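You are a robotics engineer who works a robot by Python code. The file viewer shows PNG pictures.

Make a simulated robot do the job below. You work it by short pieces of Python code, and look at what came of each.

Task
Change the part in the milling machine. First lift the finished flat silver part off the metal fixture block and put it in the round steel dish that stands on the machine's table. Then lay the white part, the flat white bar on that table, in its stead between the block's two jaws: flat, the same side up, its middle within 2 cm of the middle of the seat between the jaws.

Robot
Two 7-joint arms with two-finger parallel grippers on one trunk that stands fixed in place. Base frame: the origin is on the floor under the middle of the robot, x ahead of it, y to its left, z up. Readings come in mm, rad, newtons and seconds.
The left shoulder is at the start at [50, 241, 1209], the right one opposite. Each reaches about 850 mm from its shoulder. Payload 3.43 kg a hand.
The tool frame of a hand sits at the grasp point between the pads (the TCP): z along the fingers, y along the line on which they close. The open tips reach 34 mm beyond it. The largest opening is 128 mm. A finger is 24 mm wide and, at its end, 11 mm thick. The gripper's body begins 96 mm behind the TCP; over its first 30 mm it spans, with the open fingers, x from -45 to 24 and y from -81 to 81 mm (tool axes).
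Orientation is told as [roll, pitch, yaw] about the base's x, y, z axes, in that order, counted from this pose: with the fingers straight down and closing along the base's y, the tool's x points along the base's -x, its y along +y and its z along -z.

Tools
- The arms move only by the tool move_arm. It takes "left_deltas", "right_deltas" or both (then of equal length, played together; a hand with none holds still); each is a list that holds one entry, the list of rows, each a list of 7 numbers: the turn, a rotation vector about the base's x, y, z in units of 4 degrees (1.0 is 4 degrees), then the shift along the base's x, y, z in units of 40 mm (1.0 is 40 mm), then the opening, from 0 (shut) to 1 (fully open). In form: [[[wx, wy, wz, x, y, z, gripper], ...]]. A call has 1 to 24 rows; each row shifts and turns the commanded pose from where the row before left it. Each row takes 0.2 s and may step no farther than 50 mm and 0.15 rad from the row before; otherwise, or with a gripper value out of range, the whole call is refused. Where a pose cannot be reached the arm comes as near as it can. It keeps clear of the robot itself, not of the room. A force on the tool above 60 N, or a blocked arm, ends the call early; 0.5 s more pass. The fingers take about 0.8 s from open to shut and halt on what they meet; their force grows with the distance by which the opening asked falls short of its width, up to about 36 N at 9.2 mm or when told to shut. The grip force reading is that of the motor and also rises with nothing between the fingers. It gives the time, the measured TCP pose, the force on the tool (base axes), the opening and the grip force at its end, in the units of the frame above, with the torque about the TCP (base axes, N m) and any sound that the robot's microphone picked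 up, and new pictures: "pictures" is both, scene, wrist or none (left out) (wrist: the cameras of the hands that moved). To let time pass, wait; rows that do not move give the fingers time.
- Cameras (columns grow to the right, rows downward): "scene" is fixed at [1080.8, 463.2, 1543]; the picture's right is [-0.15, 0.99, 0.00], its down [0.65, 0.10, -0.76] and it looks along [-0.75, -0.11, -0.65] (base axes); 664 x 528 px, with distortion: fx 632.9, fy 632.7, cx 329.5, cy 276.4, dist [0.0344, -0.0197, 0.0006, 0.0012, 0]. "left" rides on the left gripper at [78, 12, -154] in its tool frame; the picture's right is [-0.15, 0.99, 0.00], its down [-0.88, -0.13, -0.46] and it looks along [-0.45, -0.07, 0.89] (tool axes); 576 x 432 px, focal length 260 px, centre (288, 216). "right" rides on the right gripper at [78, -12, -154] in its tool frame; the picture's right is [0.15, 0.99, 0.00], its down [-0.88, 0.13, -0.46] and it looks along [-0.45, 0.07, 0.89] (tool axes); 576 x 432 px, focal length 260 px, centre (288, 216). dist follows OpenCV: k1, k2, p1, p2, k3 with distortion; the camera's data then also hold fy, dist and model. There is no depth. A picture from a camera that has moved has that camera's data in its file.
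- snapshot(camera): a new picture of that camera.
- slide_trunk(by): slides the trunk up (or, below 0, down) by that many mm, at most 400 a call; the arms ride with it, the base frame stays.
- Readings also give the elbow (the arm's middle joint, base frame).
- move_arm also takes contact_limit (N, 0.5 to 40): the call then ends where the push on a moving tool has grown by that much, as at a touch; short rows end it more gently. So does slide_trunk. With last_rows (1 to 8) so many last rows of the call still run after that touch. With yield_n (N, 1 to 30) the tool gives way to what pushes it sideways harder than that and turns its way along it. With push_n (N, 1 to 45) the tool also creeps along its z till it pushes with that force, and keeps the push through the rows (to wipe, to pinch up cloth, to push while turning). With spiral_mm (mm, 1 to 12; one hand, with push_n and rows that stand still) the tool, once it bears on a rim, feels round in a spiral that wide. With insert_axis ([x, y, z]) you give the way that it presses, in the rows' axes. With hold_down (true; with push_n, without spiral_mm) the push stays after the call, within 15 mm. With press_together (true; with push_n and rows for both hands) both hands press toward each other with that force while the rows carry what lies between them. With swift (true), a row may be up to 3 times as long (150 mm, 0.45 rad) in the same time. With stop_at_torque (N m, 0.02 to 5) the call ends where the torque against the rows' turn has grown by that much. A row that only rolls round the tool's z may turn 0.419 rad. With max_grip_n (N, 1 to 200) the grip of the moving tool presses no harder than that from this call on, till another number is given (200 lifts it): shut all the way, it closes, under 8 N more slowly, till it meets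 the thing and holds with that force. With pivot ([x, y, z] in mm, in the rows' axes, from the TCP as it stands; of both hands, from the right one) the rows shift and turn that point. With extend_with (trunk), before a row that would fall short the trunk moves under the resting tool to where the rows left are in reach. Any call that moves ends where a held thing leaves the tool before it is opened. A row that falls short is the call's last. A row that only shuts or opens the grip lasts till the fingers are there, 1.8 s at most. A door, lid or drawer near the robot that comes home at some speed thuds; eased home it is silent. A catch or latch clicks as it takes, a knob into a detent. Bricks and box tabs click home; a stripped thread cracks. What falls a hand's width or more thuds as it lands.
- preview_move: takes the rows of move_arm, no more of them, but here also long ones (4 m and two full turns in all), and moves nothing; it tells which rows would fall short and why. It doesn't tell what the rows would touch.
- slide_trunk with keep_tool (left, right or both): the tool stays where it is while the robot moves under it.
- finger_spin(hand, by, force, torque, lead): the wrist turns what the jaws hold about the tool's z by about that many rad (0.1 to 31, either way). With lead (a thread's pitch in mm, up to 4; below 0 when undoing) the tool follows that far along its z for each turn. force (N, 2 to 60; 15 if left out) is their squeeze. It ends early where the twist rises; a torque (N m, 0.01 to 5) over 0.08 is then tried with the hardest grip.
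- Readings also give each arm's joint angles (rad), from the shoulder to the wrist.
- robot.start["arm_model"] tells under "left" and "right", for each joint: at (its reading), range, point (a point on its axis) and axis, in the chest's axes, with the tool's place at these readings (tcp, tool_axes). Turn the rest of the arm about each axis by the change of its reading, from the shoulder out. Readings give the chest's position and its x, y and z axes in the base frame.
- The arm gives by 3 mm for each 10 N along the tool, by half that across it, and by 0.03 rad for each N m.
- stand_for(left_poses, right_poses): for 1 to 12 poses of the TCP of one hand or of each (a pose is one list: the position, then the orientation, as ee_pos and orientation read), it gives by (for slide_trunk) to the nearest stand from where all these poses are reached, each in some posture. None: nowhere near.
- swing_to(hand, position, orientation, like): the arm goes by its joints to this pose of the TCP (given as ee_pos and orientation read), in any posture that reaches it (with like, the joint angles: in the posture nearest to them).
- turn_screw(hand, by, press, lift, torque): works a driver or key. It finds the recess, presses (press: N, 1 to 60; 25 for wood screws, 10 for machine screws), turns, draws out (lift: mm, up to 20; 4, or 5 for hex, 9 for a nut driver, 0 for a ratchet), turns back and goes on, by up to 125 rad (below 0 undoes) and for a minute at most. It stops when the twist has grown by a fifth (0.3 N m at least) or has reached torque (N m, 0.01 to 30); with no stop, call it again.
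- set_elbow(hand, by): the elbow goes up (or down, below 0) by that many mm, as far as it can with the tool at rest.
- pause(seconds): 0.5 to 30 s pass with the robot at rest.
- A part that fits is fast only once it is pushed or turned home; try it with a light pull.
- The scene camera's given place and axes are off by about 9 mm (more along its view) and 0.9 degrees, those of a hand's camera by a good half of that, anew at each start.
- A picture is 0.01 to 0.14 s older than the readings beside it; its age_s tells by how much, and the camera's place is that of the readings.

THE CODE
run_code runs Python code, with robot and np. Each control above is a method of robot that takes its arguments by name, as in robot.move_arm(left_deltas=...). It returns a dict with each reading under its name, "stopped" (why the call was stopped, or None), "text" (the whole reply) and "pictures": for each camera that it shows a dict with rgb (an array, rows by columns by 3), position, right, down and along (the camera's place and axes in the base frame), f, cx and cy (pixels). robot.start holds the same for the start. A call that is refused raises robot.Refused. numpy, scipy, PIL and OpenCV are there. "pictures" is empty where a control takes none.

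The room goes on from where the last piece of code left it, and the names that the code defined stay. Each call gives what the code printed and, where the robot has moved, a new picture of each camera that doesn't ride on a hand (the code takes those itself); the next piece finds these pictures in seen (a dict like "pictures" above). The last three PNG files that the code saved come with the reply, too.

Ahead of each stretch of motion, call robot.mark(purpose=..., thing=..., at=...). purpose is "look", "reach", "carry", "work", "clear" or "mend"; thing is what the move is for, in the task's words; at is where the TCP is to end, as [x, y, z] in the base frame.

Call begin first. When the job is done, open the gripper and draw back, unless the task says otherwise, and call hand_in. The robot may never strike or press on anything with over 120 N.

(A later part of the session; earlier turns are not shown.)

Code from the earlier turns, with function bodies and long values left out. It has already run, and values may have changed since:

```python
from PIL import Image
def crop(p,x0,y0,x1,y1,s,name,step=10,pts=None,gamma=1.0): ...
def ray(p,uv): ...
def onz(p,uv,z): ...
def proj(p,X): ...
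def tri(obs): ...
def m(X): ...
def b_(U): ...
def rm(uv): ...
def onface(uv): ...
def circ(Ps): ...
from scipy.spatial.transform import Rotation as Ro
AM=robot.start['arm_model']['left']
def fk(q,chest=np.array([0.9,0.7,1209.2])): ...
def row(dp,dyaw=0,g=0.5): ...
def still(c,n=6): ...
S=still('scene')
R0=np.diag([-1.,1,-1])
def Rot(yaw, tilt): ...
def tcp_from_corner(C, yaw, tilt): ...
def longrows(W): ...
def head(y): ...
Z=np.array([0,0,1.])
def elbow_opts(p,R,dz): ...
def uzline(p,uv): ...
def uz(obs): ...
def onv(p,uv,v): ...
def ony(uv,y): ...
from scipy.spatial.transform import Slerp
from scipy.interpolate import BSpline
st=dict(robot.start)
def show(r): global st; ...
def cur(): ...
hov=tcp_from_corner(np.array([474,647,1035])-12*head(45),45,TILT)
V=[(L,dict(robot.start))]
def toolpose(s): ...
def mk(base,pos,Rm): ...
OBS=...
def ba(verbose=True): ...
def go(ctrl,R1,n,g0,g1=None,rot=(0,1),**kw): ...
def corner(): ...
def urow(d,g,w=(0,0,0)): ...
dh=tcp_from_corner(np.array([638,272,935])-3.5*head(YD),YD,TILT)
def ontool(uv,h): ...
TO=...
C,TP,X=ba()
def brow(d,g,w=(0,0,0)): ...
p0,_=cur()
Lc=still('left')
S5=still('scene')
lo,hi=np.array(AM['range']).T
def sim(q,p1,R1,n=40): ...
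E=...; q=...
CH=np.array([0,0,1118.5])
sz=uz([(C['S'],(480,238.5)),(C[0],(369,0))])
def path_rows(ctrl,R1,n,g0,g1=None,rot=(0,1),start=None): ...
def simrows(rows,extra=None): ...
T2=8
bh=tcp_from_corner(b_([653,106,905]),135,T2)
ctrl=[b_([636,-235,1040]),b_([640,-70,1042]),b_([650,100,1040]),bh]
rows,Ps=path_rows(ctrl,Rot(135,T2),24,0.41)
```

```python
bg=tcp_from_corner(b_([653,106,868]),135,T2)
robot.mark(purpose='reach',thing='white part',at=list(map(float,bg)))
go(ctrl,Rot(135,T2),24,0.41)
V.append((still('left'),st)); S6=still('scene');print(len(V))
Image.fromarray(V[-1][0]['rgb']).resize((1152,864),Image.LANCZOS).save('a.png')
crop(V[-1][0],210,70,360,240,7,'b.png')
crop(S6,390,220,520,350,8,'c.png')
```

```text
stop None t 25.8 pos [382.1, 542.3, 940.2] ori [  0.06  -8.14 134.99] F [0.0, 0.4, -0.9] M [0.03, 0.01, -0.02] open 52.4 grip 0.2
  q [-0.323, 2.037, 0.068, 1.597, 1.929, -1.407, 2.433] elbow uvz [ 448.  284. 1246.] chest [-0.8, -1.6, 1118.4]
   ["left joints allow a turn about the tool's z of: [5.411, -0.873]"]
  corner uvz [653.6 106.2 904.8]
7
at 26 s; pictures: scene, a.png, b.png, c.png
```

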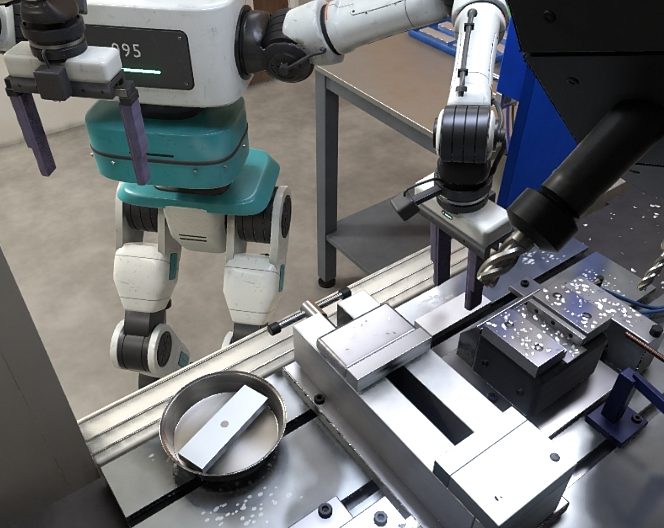

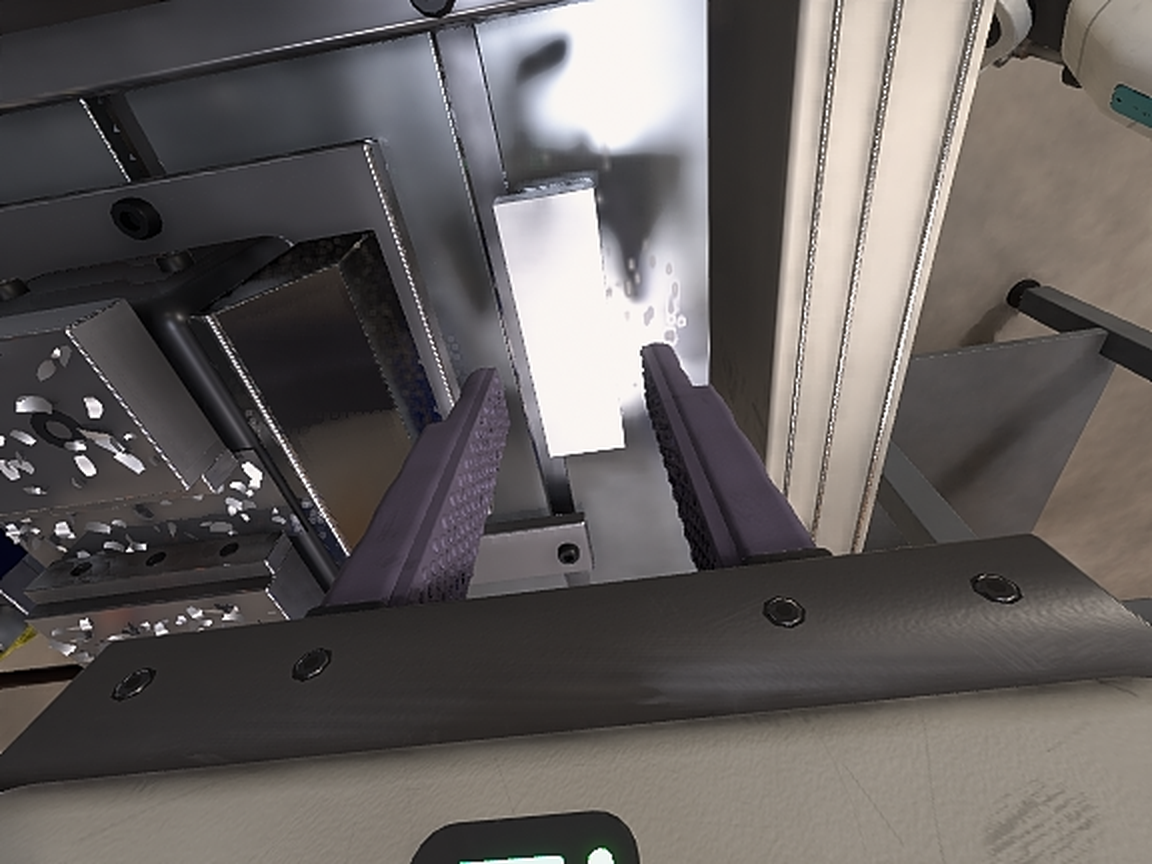

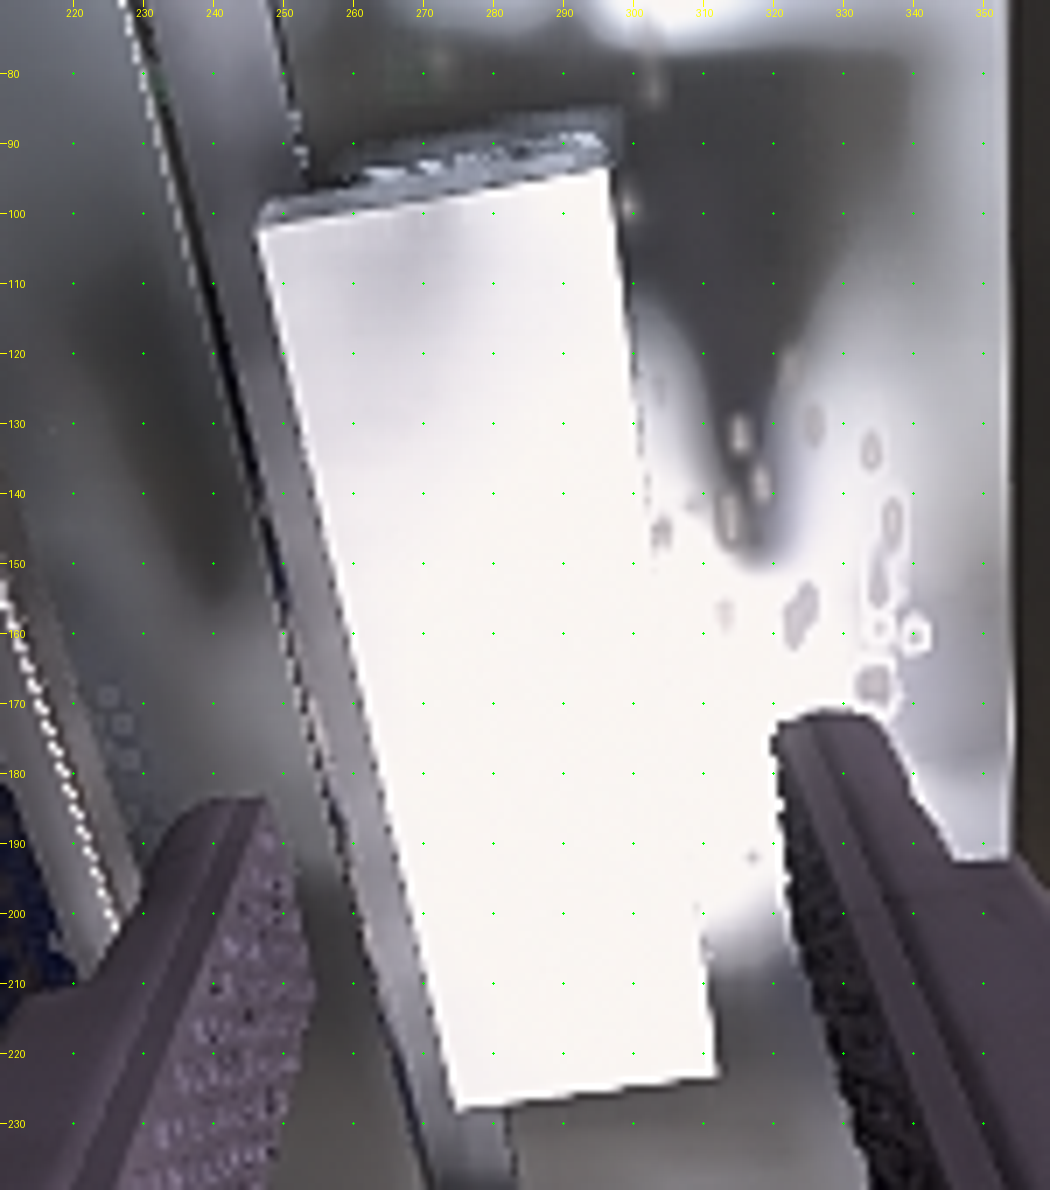

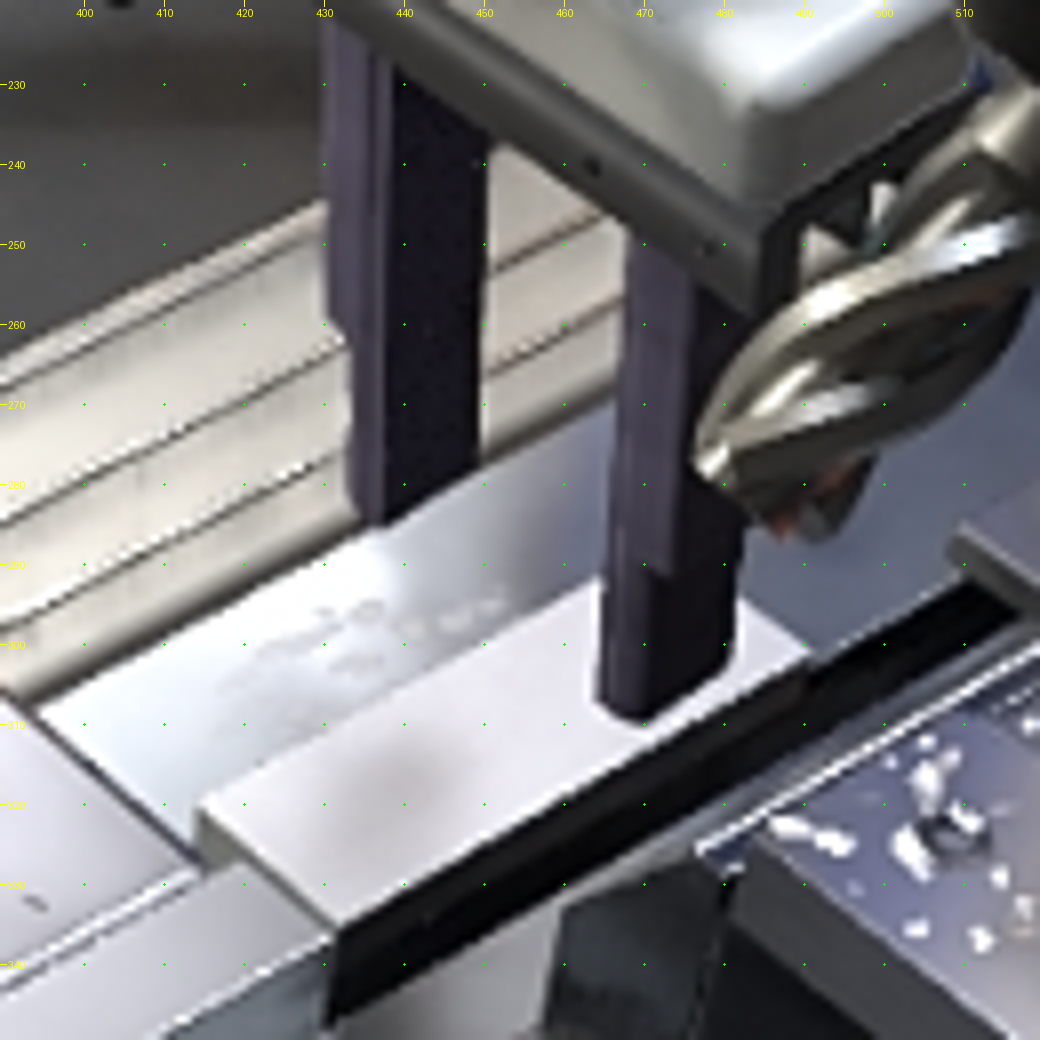

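```python
for k,uv in {'barA':(312,223),'barB':(274.6,228),'barC':(296.3,93.4),'barD':(246.2,102.7)}.items(): OBS[k][6]=uv
TO+=[('S',6,(11.5,26.2,33.5),(437.3,285.5)),('S',6,(-11.5,26.2,33.5),(449.3,277.7)),('S',6,(11.5,-26.2,33.5),(463.5,307))]
C,TP,X=ba()
B=np.array([m(X[k]) for k in ('barA','barB','barC','barD')]);print(B.mean(0))
for i in (3,6): print(m(TP[i][0]+TP[i][1]@np.array([12,0,34.])))
zb=B[:,2].mean()
print([m(onz(C[6],OBS[k][6],zb)) for k in ('barA','barB','barC','barD')])
for th in (10,12,14): print(th,proj(C[6],X['barC']-th*Z),proj(C['S'],X['barC']-th*Z),proj(C['S'],X['barB']-th*Z))
q,E=sim(st['left_joint angles'],bg,Rot(135,8),n=8);print(E[-1])
```

```text
cost 56.616828692314684 cam [ -2.539   0.275   4.381  -0.003   0.001   0.005 -16.132   0.001 -11.722
  -0.018   0.002  -0.006]
fNL [738.2 136.9 976.2] [0.4, 0.1, 0.6, 0.2, 0.3]
fNR [738.3  99.4 976.2] [0.6, 0.6, 0.4, 0.1, 0.1]
fFL [857.4 136.9 976.2] [0.4, 0.2, 0.1, 0.2, 0.3]
fFR [857.2  99.1 975.7] [0.3, 0.4, 0.0, 0.1]
hole [797.4 118.  976.3] [0.2, 0.2, 0.1, 0.1, 0.1]
fNLb [737.7 137.2 964.2] [0.5, 0.3, 0.1]
fNRb [738.   99.1 964. ] [0.1, 0.4, 0.5, 0.2, 0.2]
Lb1 [775.5 163.  970.3] [0.0, 0.7, 0.1, 0.3, 0.3]
Lb2 [820.4 163.1 969.6] [0.3, 0.2, 0.2, 0.3]
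Rb1 [774.9  73.7 970.7] [0.1, 0.2, 0.1]
Rb2 [820.5  73.3 969.7] [0.0, 0.0]
LjNo [756.1 186.1 969.9] [0.5, 1.1, 0.2, 0.2]
LjNi [756.4 139.2 969.3] [0.3, 0.2, 0.5, 0.3]
LjFo [840.1 187.4 967.3] [0.9, 1.7, 0.4]
RjNo [756.5  49.1 968.9] [0.4, 0.1, 0.1]
RjNi [756.2  96.7 969.8] [1.9, 0.3, 0.3]
RjFi [840.   96.4 969.3] [0.1, 0.2, 0.3]
RjFo [839.3  48.  970.6] [1.2, 0.5]
barA [635.5 175.7 871.6] [0.1, 0.4, 0.5, 0.1]
barB [672.9 175.8 871.7] [0.2, 0.2, 0.3, 0.1]
barC [635.4  56.6 871.7] [0.4, 0.3, 0.3, 0.2]
barD [672.7  57.  871.6] [0.4, 0.1, 0.2]
dish [ 646.3 -259.6  872.7] [0.1, 0.3]
viseK [560.3 -13.6 906.8] [0.2, 0.3]
viseK2 [ 559.9 -134.3  906.5] [0.1, 0.1]
viseC [ 600.8 -128.8  944. ] [0.1, 0.1]
viseC2 [600.9 -58.8 942.6] [0.1, 0.2]
viseC3 [600.5 -14.1 944.1] [0.1, 0.1]
viseJ [734.7 -16.6 968. ] [0.2, 0.5, 0.5, 0.7]
viseF [859.4 -15.5 967.5] [0.5, 2.0, 0.3]
[-0.8  0.3 -0.4  0.3 -0.1 -0.3  0.4 -0.5 -0.8  0.5  1.  -0.1  0.3  0.1
 -0.6 -0.3 -0.4  0.1  0.4 -0.1 -1.2 -0.9 -0.2  0.2  0.4 -0.1  0.4  0.2
 -0.1 -0.4 -0.   0.   0.1 -0.2  0.2  0.7 -0.1  0.7 -0.1 -0.3]
[654.126 116.27  871.652]
[793.587 119.607 979.735]
[653.122 105.029 904.535]
[array([635.434, 175.804, 871.652]), array([673.008, 175.701, 871.652]), array([635.38 ,  56.516, 871.652]), array([672.724,  57.072, 871.652])]
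10 [295.629  91.004] [413.509 324.418] [489.517 305.631]
12 [295.497  90.518] [413.382 325.366] [489.287 306.577]
14 [295.367  90.04 ] [413.255 326.313] [489.057 307.52 ]
[ 453.395  283.129 1233.868]
at 26 s; pictures: none, as the robot has not moved
```

```python
d=np.array([1.0,1.2,-38.3])
show(robot.move_arm(left_deltas=[[urow(d*f,0.41) for f in (0.14,0.3,0.3,0.19,0.07)]]));print(corner())
V.append((still('left'),st)); S7=still('scene')
crop(V[-1][0],210,80,360,250,7,'b.png')
crop(S7,390,240,520,360,8,'c.png',gamma=0.7)
```

```text
stop None t 27.1 pos [379.9, 541.8, 899.7] ori [  0.06  -8.19 134.87] F [0.0, 0.1, -0.5] M [0.01, 0.01, -0.01] open 52.4 grip 0.1
  q [-0.415, 2.009, 0.073, 1.611, 1.888, -1.316, 2.456] elbow uvz [ 456.  282. 1235.] chest [-0.8, -1.6, 1118.4]
   ["left joints allow a turn about the tool's z of: [5.411, -0.873]"]
[651.7 107.4 864.3]
at 27 s; pictures: scene, b.png, c.png
```

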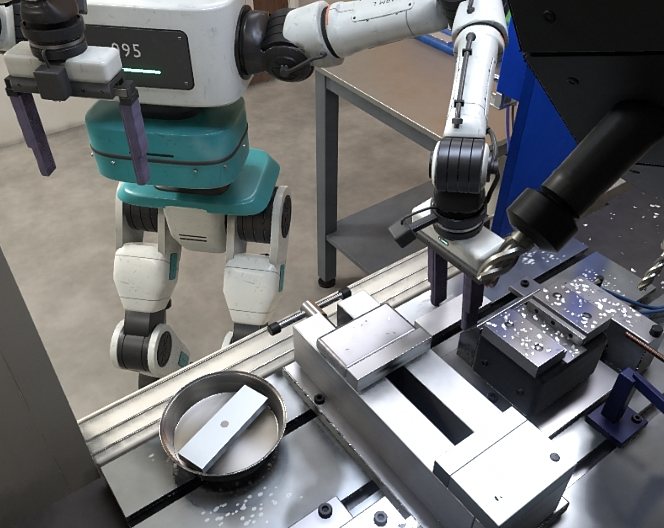

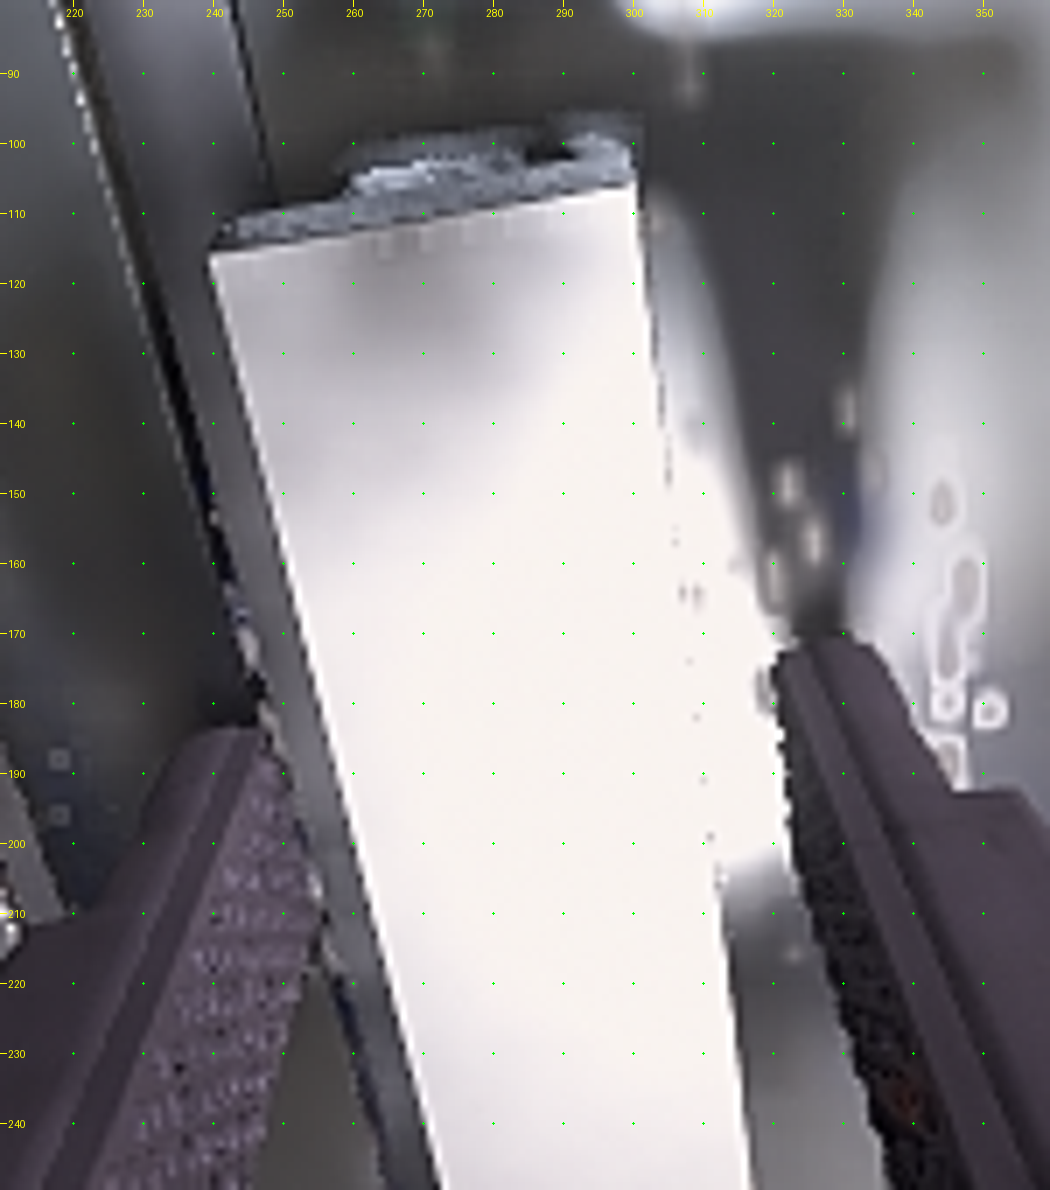

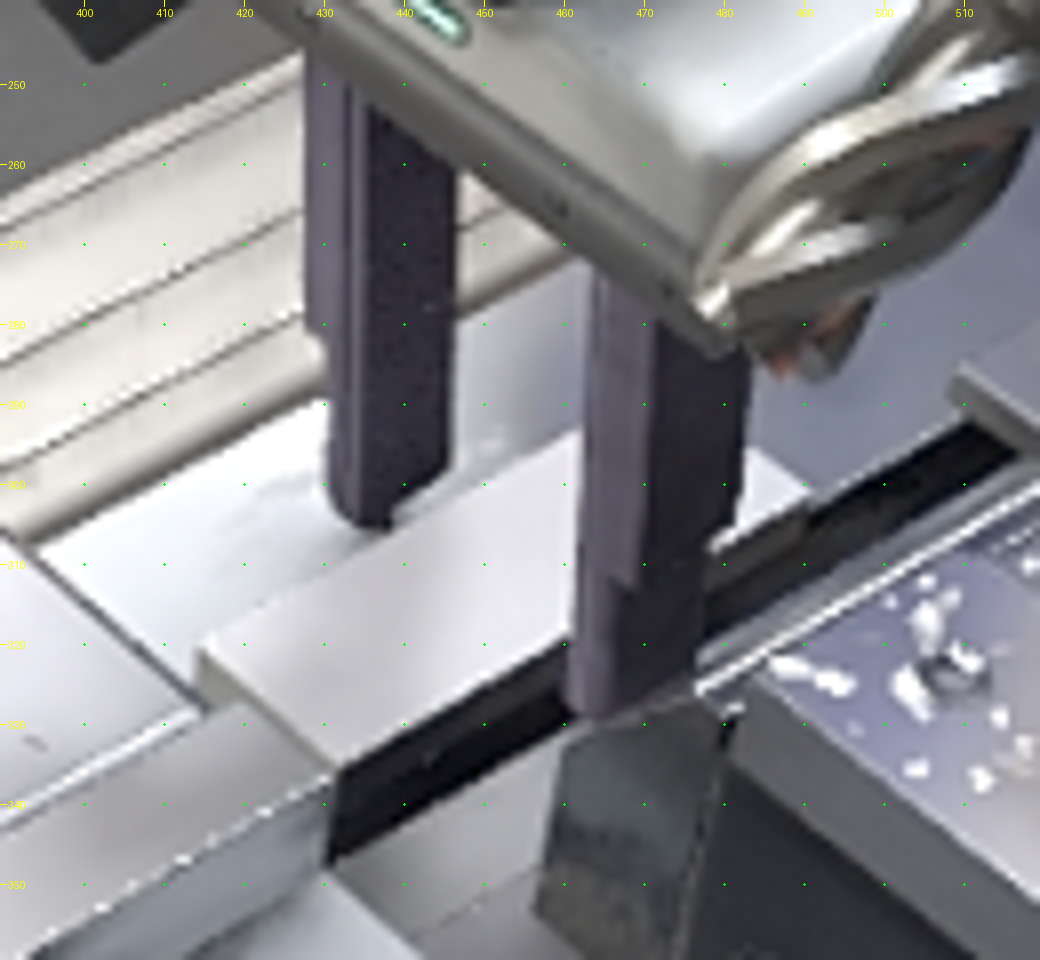

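```python
show(robot.move_arm(left_deltas=[[urow([0.8,0,0],0.33),urow([0,0,0],0)]]));print(corner())
Lg2=still('left');sg2=st
crop(Lg2,210,80,360,270,6,'b.png',gamma=2.0)
Rt=Rot(135,T2).as_matrix()@R0
barpts=[np.array([12,0,34.])+Rt.T@b_([su*19,10+sv*60,-7]) for su in (-1,1) for sv in (-1,1)]
fh=tcp_from_corner(b_([788,117.8,988]),45,T2)
p0,_=cur()
ctrl2=[p0+[0,0,150],fh+b_([-12,0,26]),fh]
rows,Ps=path_rows(ctrl2,Rot(45,T2),20,0,rot=(0.2,0.92))
simrows(rows,barpts);print(robot.preview_move(left_deltas=[rows+[[0,0,0,0,0,-0.5,0]]])['text'])
```

```text
stop None t 28.5 pos [383.1, 543.0, 899.3] ori [  0.06  -8.14 134.87] F [-0.5, 0.8, 0.7] M [0.0, 0.03, 0.01] open 37.7 grip 28.7
  q [-0.422, 2.012, 0.079, 1.606, 1.892, -1.314, 2.454] elbow uvz [ 457.  280. 1234.] chest [-0.8, -1.6, 1118.4]
   ["left joints allow a turn about the tool's z of: [5.411, -0.873]"]
[654.8 106.  863.9]
min [636.  56. 860.] max [674. 176. 861.] elbow [ 455.  281. 1234.] [-0.41  2.01  0.08  1.6   1.89 -1.32  2.45]
min [636.  56. 868.] max [674. 176. 869.] elbow [ 453.  282. 1236.] [-0.4   2.02  0.08  1.6   1.9  -1.34  2.45]
min [636.  56. 881.] max [674. 176. 881.] elbow [ 450.  283. 1240.] [-0.37  2.03  0.08  1.6   1.91 -1.37  2.44]
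min [637.  56. 896.] max [675. 176. 896.] elbow [ 448.  283. 1245.] [-0.34  2.04  0.08  1.58  1.93 -1.4   2.43]
min [637.  56. 911.] max [678. 176. 912.] elbow [ 445.  284. 1250.] [-0.32  2.05  0.09  1.57  1.94 -1.44  2.4 ]
min [632.  54. 927.] max [687. 178. 927.] elbow [ 442.  287. 1252.] [-0.29  2.05  0.1   1.57  1.93 -1.47  2.27]
min [629.  53. 942.] max [698. 179. 942.] elbow [ 439.  289. 1254.] [-0.26  2.05  0.11  1.56  1.92 -1.5   2.14]
min [627.  54. 957.] max [708. 179. 957.] elbow [ 437.  290. 1256.] [-0.24  2.05  0.13  1.54  1.92 -1.52  2.  ]
min [627.  55. 971.] max [720. 178. 972.] elbow [ 436.  290. 1258.] [-0.23  2.06  0.16  1.52  1.92 -1.55  1.86]
min [629.  57. 985.] max [733. 175. 985.] elbow [ 436.  289. 1260.] [-0.23  2.06  0.19  1.48  1.92 -1.56  1.71]
min [636.  60. 996.] max [747. 172. 996.] elbow [ 437.  285. 1262.] [-0.26  2.07  0.22  1.43  1.92 -1.57  1.55]
min [ 646.   65. 1004.] max [ 764.  168. 1004.] elbow [ 440.  279. 1262.] [-0.29  2.08  0.25  1.36  1.93 -1.57  1.38]
min [ 659.   70. 1007.] max [ 782.  164. 1007.] elbow [ 445.  272. 1261.] [-0.35  2.09  0.29  1.29  1.93 -1.56  1.21]
min [ 673.   76. 1007.] max [ 799.  158. 1007.] elbow [ 451.  265. 1259.] [-0.41  2.1   0.33  1.21  1.95 -1.55  1.03]
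min [ 688.   83. 1005.] max [ 814.  152. 1005.] elbow [ 457.  256. 1256.] [-0.48  2.11  0.36  1.13  1.96 -1.53  0.85]
min [ 704.   90. 1002.] max [ 829.  145. 1002.] elbow [ 463.  246. 1252.] [-0.55  2.12  0.4   1.04  1.99 -1.52  0.67]
min [721.  97. 997.] max [842. 138. 997.] elbow [ 470.  235. 1247.] [-0.63  2.13  0.44  0.94  2.02 -1.5   0.49]
min [731.  99. 990.] max [851. 137. 990.] elbow [ 476.  226. 1242.] [-0.7   2.15  0.46  0.88  2.04 -1.49  0.43]
min [736.  99. 984.] max [856. 137. 984.] elbow [ 479.  221. 1239.] [-0.73  2.15  0.47  0.85  2.06 -1.48  0.41]
min [738.  99. 981.] max [858. 137. 981.] elbow [ 480.  220. 1238.] [-0.74  2.16  0.47  0.84  2.06 -1.47  0.41]
every row is in reach
at 29 s; pictures: scene, b.png
```

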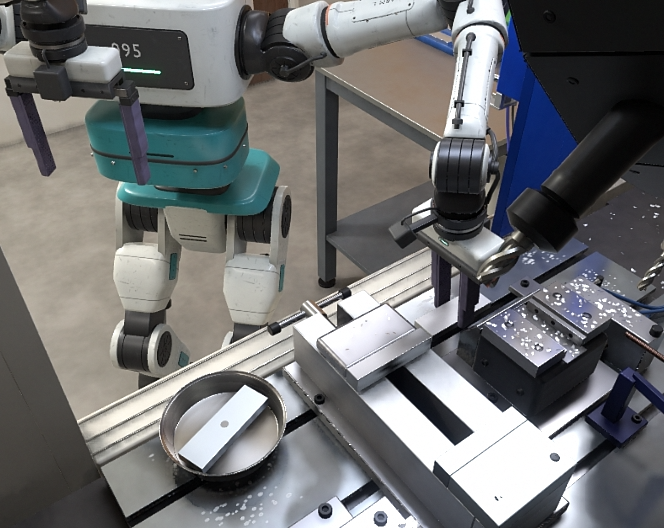

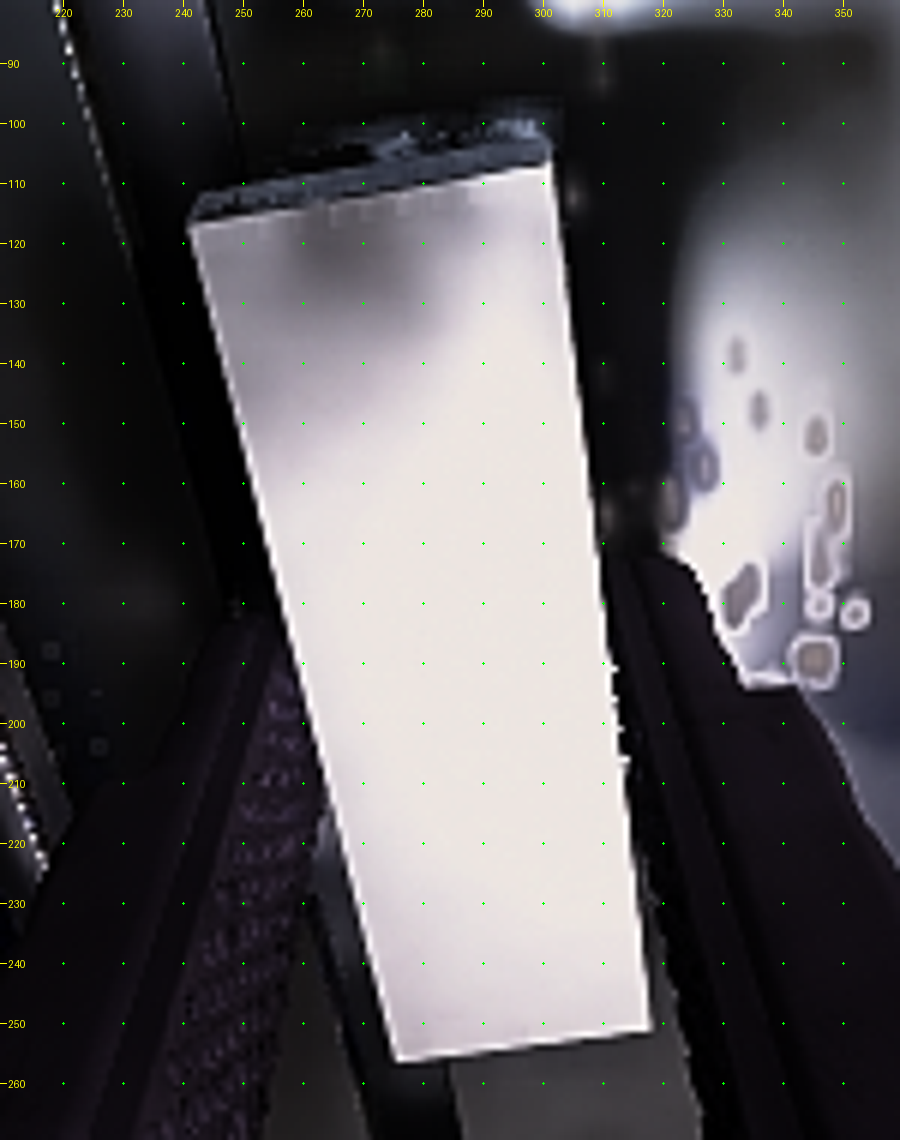

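```python
fp=tcp_from_corner(b_([788,117.8,970.5]),45,T2)
robot.mark(purpose='carry',thing='white part',at=list(map(float,fp)))
go(ctrl2,Rot(45,T2),20,0,rot=(0.2,0.92))
V.append((still('left'),st)); S8=still('scene');print(len(V))
crop(V[-1][0],165,80,395,270,6,'b.png',gamma=0.8)
crop(S8,470,250,630,390,8,'c.png',gamma=0.8)
```

```text
stop stopped in row 8 (left hand): the held thing left the tool; the commanded pose is now the measured one t 30.5 pos [389.5, 550.9, 996.9] ori [ -0.06  -7.79 113.45] F [-0.3, -0.7, 0.7] M [0.02, 0.0, -0.01] open 18.1 grip 0.1
  q [-0.232, 2.044, 0.127, 1.552, 1.913, -1.522, 2.03] elbow uvz [ 439.  294. 1251.] chest [-0.8, -1.5, 1118.4]
   ["left joints allow a turn about the tool's z of: [5.061, -1.222]", 'stopped in row 8 (left hand): the held thing left the tool; the commanded pose is now the measured one']
  corner uvz [662.3 107.3 961.6]
9
at 31 s; pictures: scene, b.png, c.png
```

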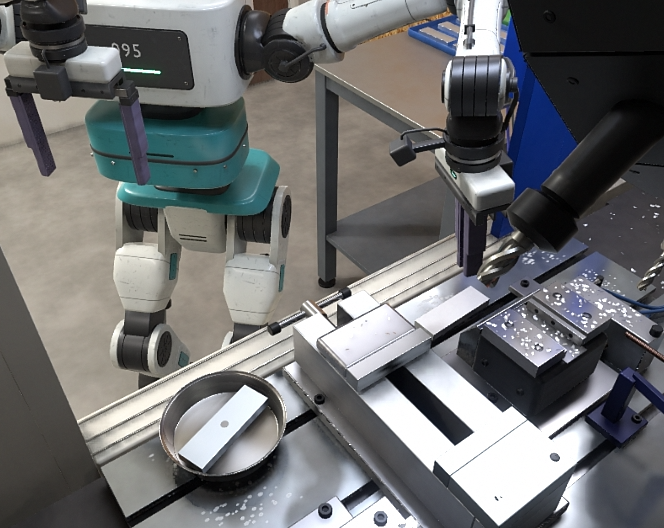

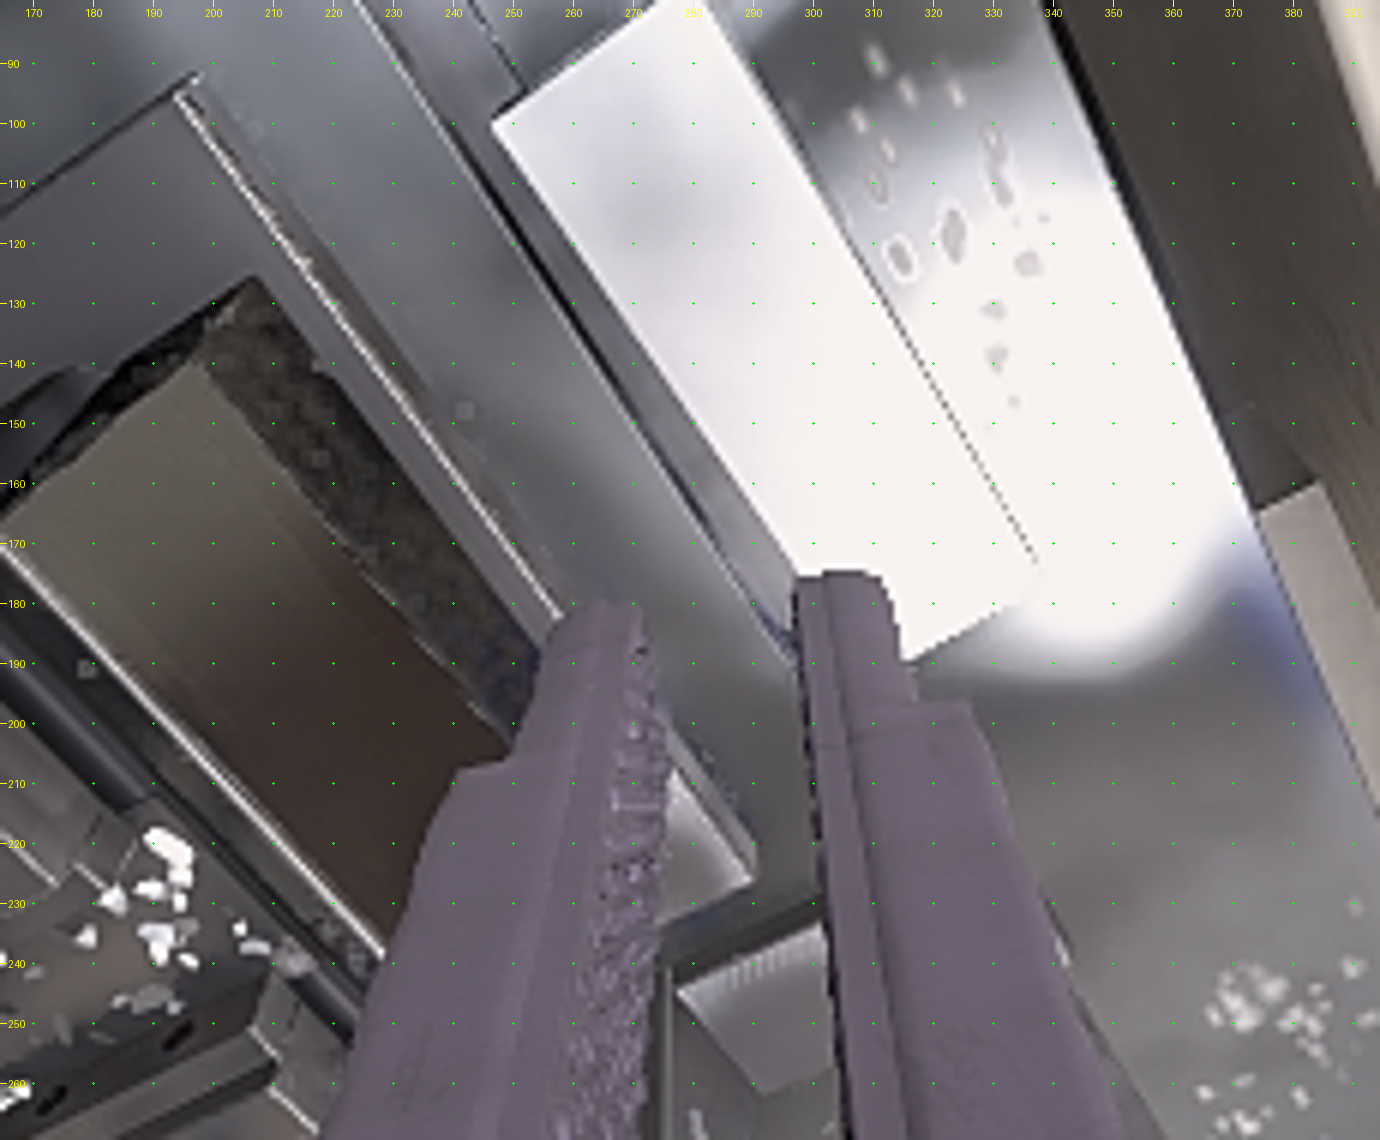

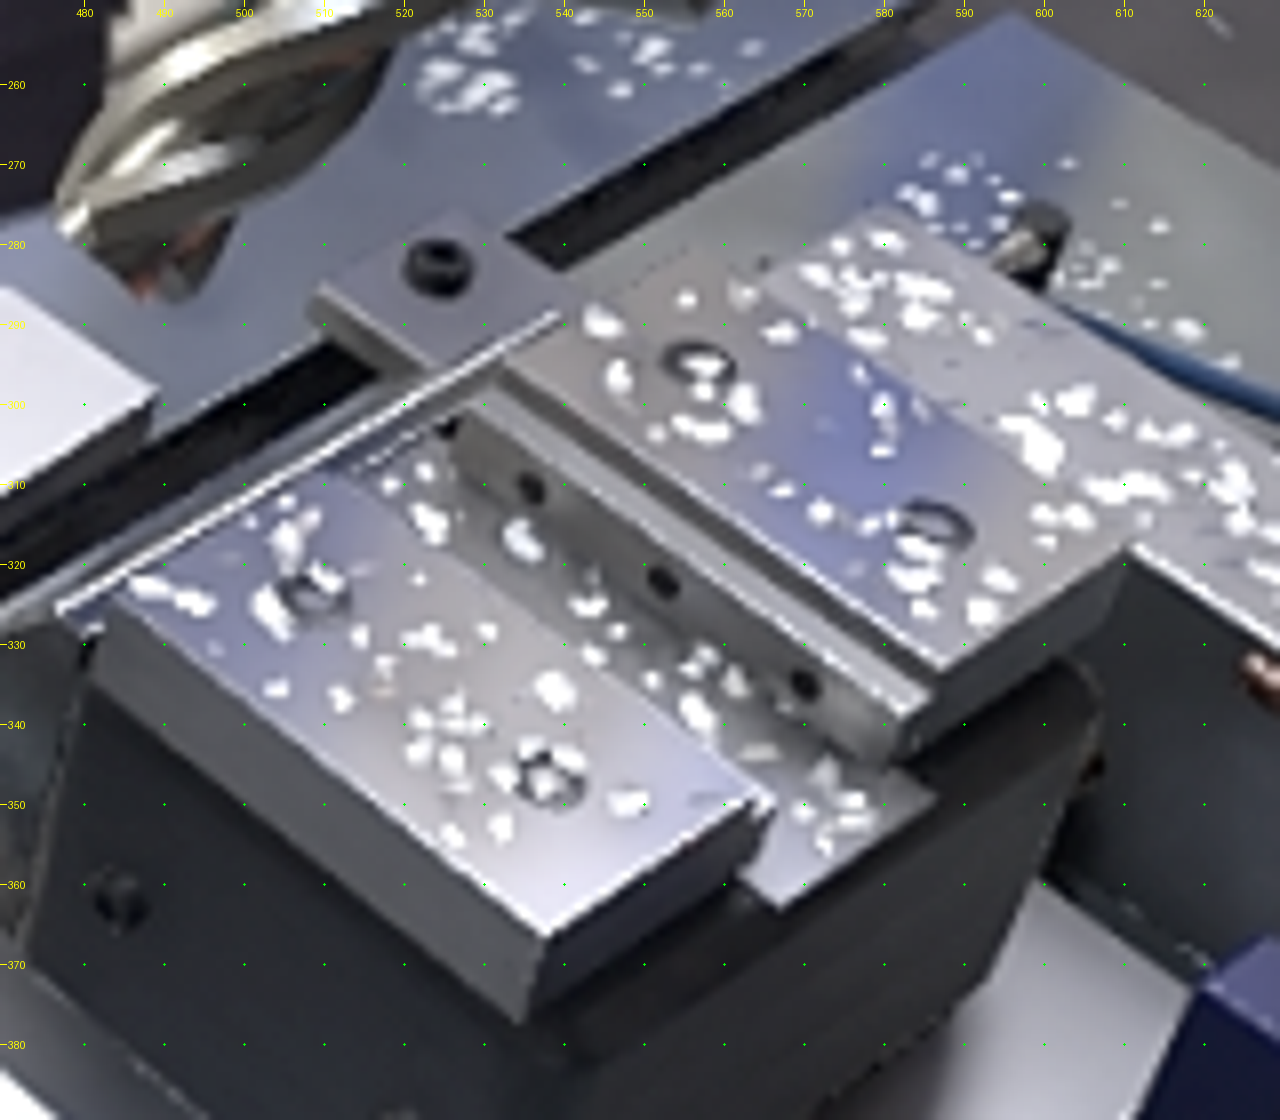

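```python
print(st['text'])
tg,Rg=toolpose(sg2);nz=Rg.T@Z
for h in (2,4,6,8):
    H={k:ontool(uv,h) for k,uv in {'C':(301.5,106.5),'D':(240.7,117.5),'A':(318.3,251),'B':(275.5,256.7)}.items()}
    print(h,np.linalg.norm(H['A']-H['C']),np.linalg.norm(H['B']-H['D']),np.linalg.norm(H['C']-H['D']),np.linalg.norm(H['A']-H['B']),np.mean(list(H.values()),0))
crop(V[8][0],230,60,360,205,8,'a.png',gamma=2.5)
crop(S8,400,270,510,350,10,'b.png')
crop(S,400,270,510,350,10,'c.png')
```

```text
t: 30.5
left_ee_pos: [389.5, 550.9, 996.9]
left_orientation: [-0.001, -0.136, 1.98]
left_ft_force: [-0.3, -0.7, 0.7]
left_moment: [0.02, 0.0, -0.01]
left_opening: 18.1
left_grasp_force: 0.1
left_joint angles: [-0.232, 2.044, 0.127, 1.552, 1.913, -1.522, 2.03]
left_elbow: [102.1, 518.2, 1251.4]
right_ee_pos: [370.6, 28.8, 1080.2]
right_orientation: [-0.001, 0.001, 0.0]
right_ft_force: [0.1, 0.4, -0.4]
right_moment: [0.02, 0.06, -0.01]
right_opening: 128.1
right_grasp_force: 0.1
right_joint angles: [1.995, 0.131, -1.421, 1.552, -1.147, 1.768, -1.646]
right_elbow: [329.8, -261.0, 1247.7]
left joints allow a turn about the tool's z of: [5.061, -1.222]
trunk travel left (down, up): [-290.0, 111.0]
chest position: [-0.8, -1.5, 1118.4]
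chest axes: [[1.0, 0.0, 0.0], [0.0, 1.0, -0.0001], [0.0, 0.0001, 1.0]]
stopped in row 8 (left hand): the held thing left the tool; the commanded pose is now the measured one
2 123.28885876245613 122.97271465433342 38.725246183742016 38.81473500443354 [-2.928 -0.278 34.113]
4 121.84125452052301 121.52882243923365 38.2705511593238 38.35898924114289 [-2.034 -0.134 31.966]
6 120.39365027858987 120.08493022413387 37.81585613490559 37.90324347785225 [-1.141  0.01  29.818]
8 118.94604603665674 118.64103800903412 37.36116111048736 37.4474977145616 [-0.247  0.154 27.67 ]
at 31 s; pictures: a.png, b.png, c.png
```

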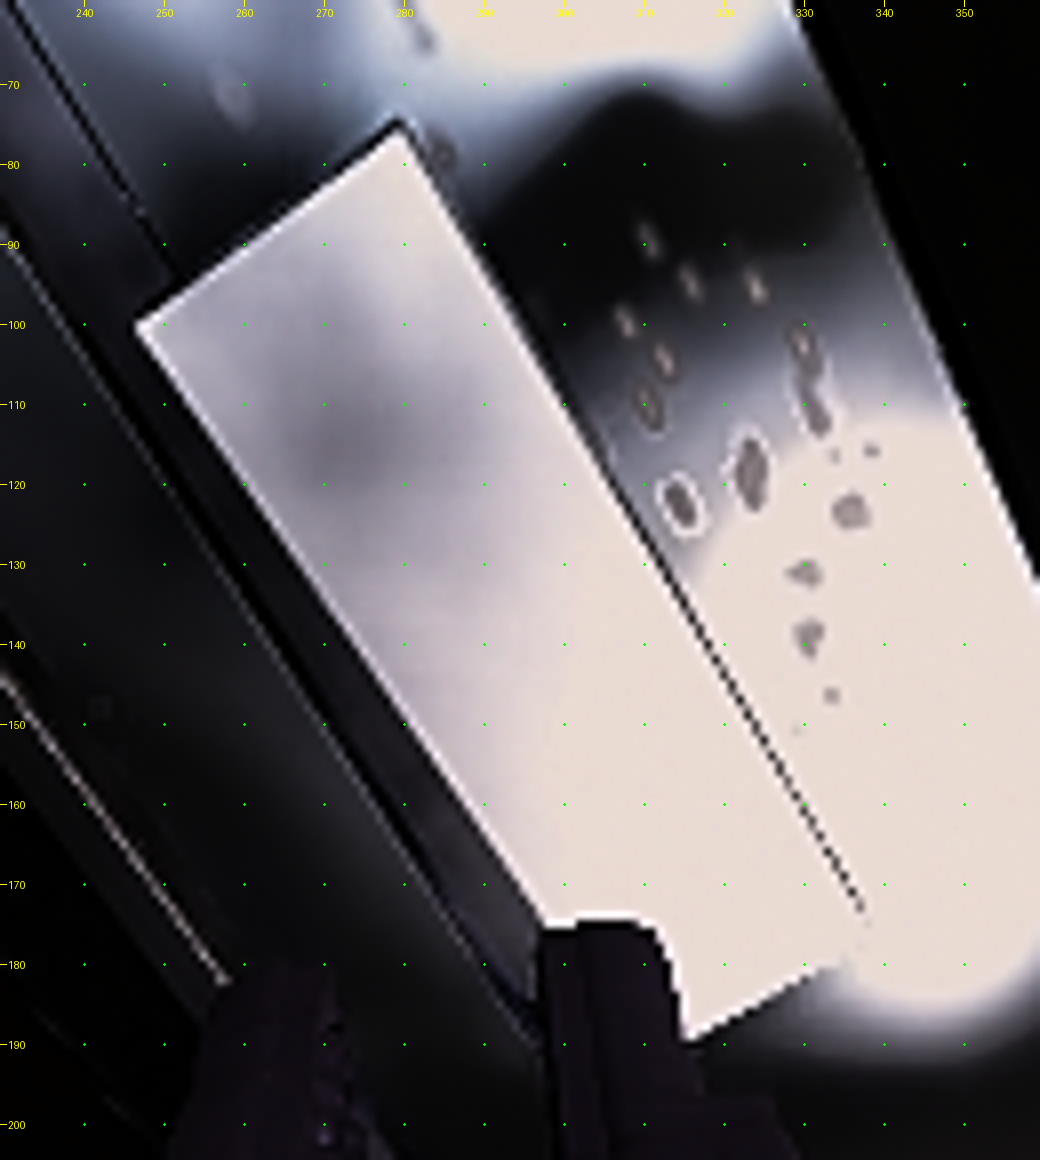

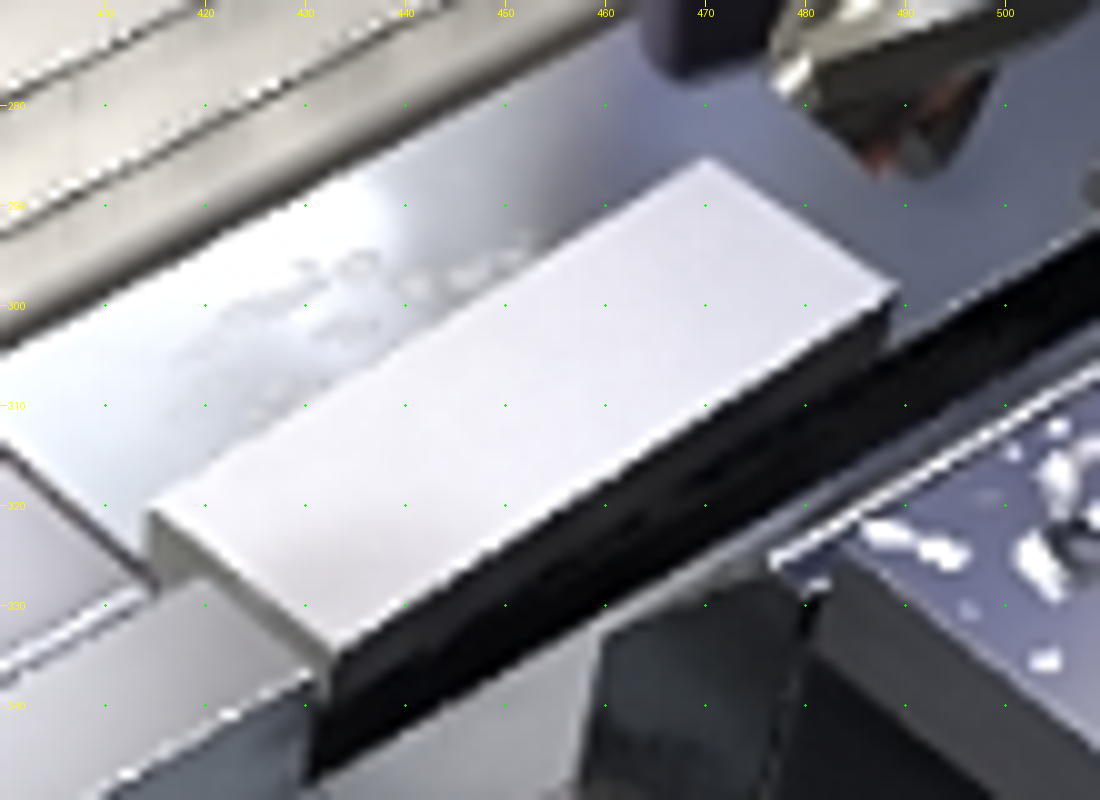

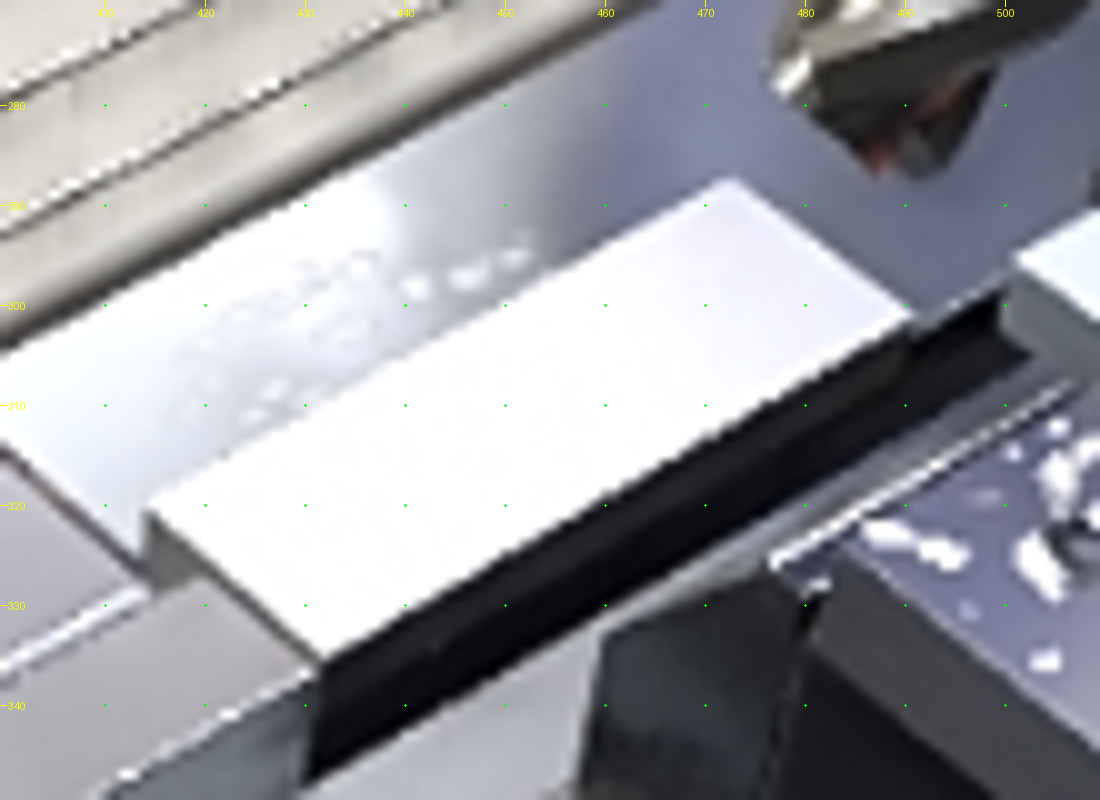

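```python
OBS['nA']={'S':(470.2,285)};OBS['nB']={'S':(489.2,298.2)}
del OBS['nA'],OBS['nB']
OBS['nC']={'S':(414.5,319.7),8:(279.7,75.5)};OBS['nD']={'S':(433,334.7),8:(246,100)}
OBS['barC'][7]=(300.3,105.7);OBS['barD'][7]=(239.3,116.3)
C,TP,X=ba(False)
zb=np.mean([X[k][2] for k in ('barA','barB','barC','barD')]);print(zb,m(X['nC']),m(X['nD']))
Q=np.array([m(onz(C['S'],uv,zb)) for uv in [(470.2,285),(489.2,298.2),(414.5,319.7),(433,334.7)]]);print(Q,Q.mean(0))
ang=lambda a,b:np.degrees(np.arctan2(*(b-a)[[1,0]]))+45
W8=lambda uv:m(onz(C[8],uv,zb))
angs=[ang(Q[2],Q[0]),ang(Q[3],Q[1]),ang(W8((279.7,75.5)),W8((336.7,173))),ang(W8((246,100)),W8((297,174.5)))];print(angs)
yb=float(np.mean(angs[2:]));cb=0.5*(W8((279.7,75.5))+W8((246,100)))+59.7*m(head(yb));print(yb,cb)
for i in (6,7,8): print(i,m(TP[i][0]+TP[i][1]@np.array([12,0,34.])))
bg=tcp_from_corner(b_([cb[0],cb[1],zb-9])-11*head(yb),yb,T2)
robot.mark(purpose='mend',thing='white part',at=list(map(float,bg)))
corr=np.array(st['left_ee_pos'])-TP[8][0]
go([bg+corr+55*Z,bg+corr],Rot(yb,T2),10,0.41,rot=(0,0.6),max_grip_n=200)
V.append((still('left'),st)); S7=still('scene')
crop(V[-1][0],210,80,360,270,6,'b.png',gamma=1.5)
crop(S7,400,270,510,350,10,'c.png',gamma=0.8)
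```

```text
871.6217610680573 [636.117  56.845 872.225] [673.725  58.233 872.397]
[[629.992 176.735 871.622]
 [667.504 178.58  871.622]
 [635.646  57.19  871.622]
 [673.111  58.531 871.622]] [651.563 117.759 871.622]
[np.float64(137.7078477033779), np.float64(137.67386011718276), np.float64(137.48907776868015), np.float64(137.43787944488423)]
137.4634786067822 [652.501 117.305 871.622]
6 [653.037 105.184 904.614]
7 [653.26  105.638 864.291]
8 [662.647 106.054 961.371]
stop None t 33.2 pos [379.6, 542.3, 898.3] ori [  0.    -8.14 137.4 ] F [-0.2, -0.7, -1.0] M [0.0, -0.01, 0.03] open 53.1 grip 0.0
  q [-0.417, 1.997, 0.079, 1.611, 1.883, -1.323, 2.498] elbow uvz [ 455.  285. 1232.] chest [-0.8, -1.6, 1118.4]
   ["left joints allow a turn about the tool's z of: [5.411, -0.524]"]
  corner uvz [652.2 108.  862.9]
at 33 s; pictures: scene, b.png, c.png
```

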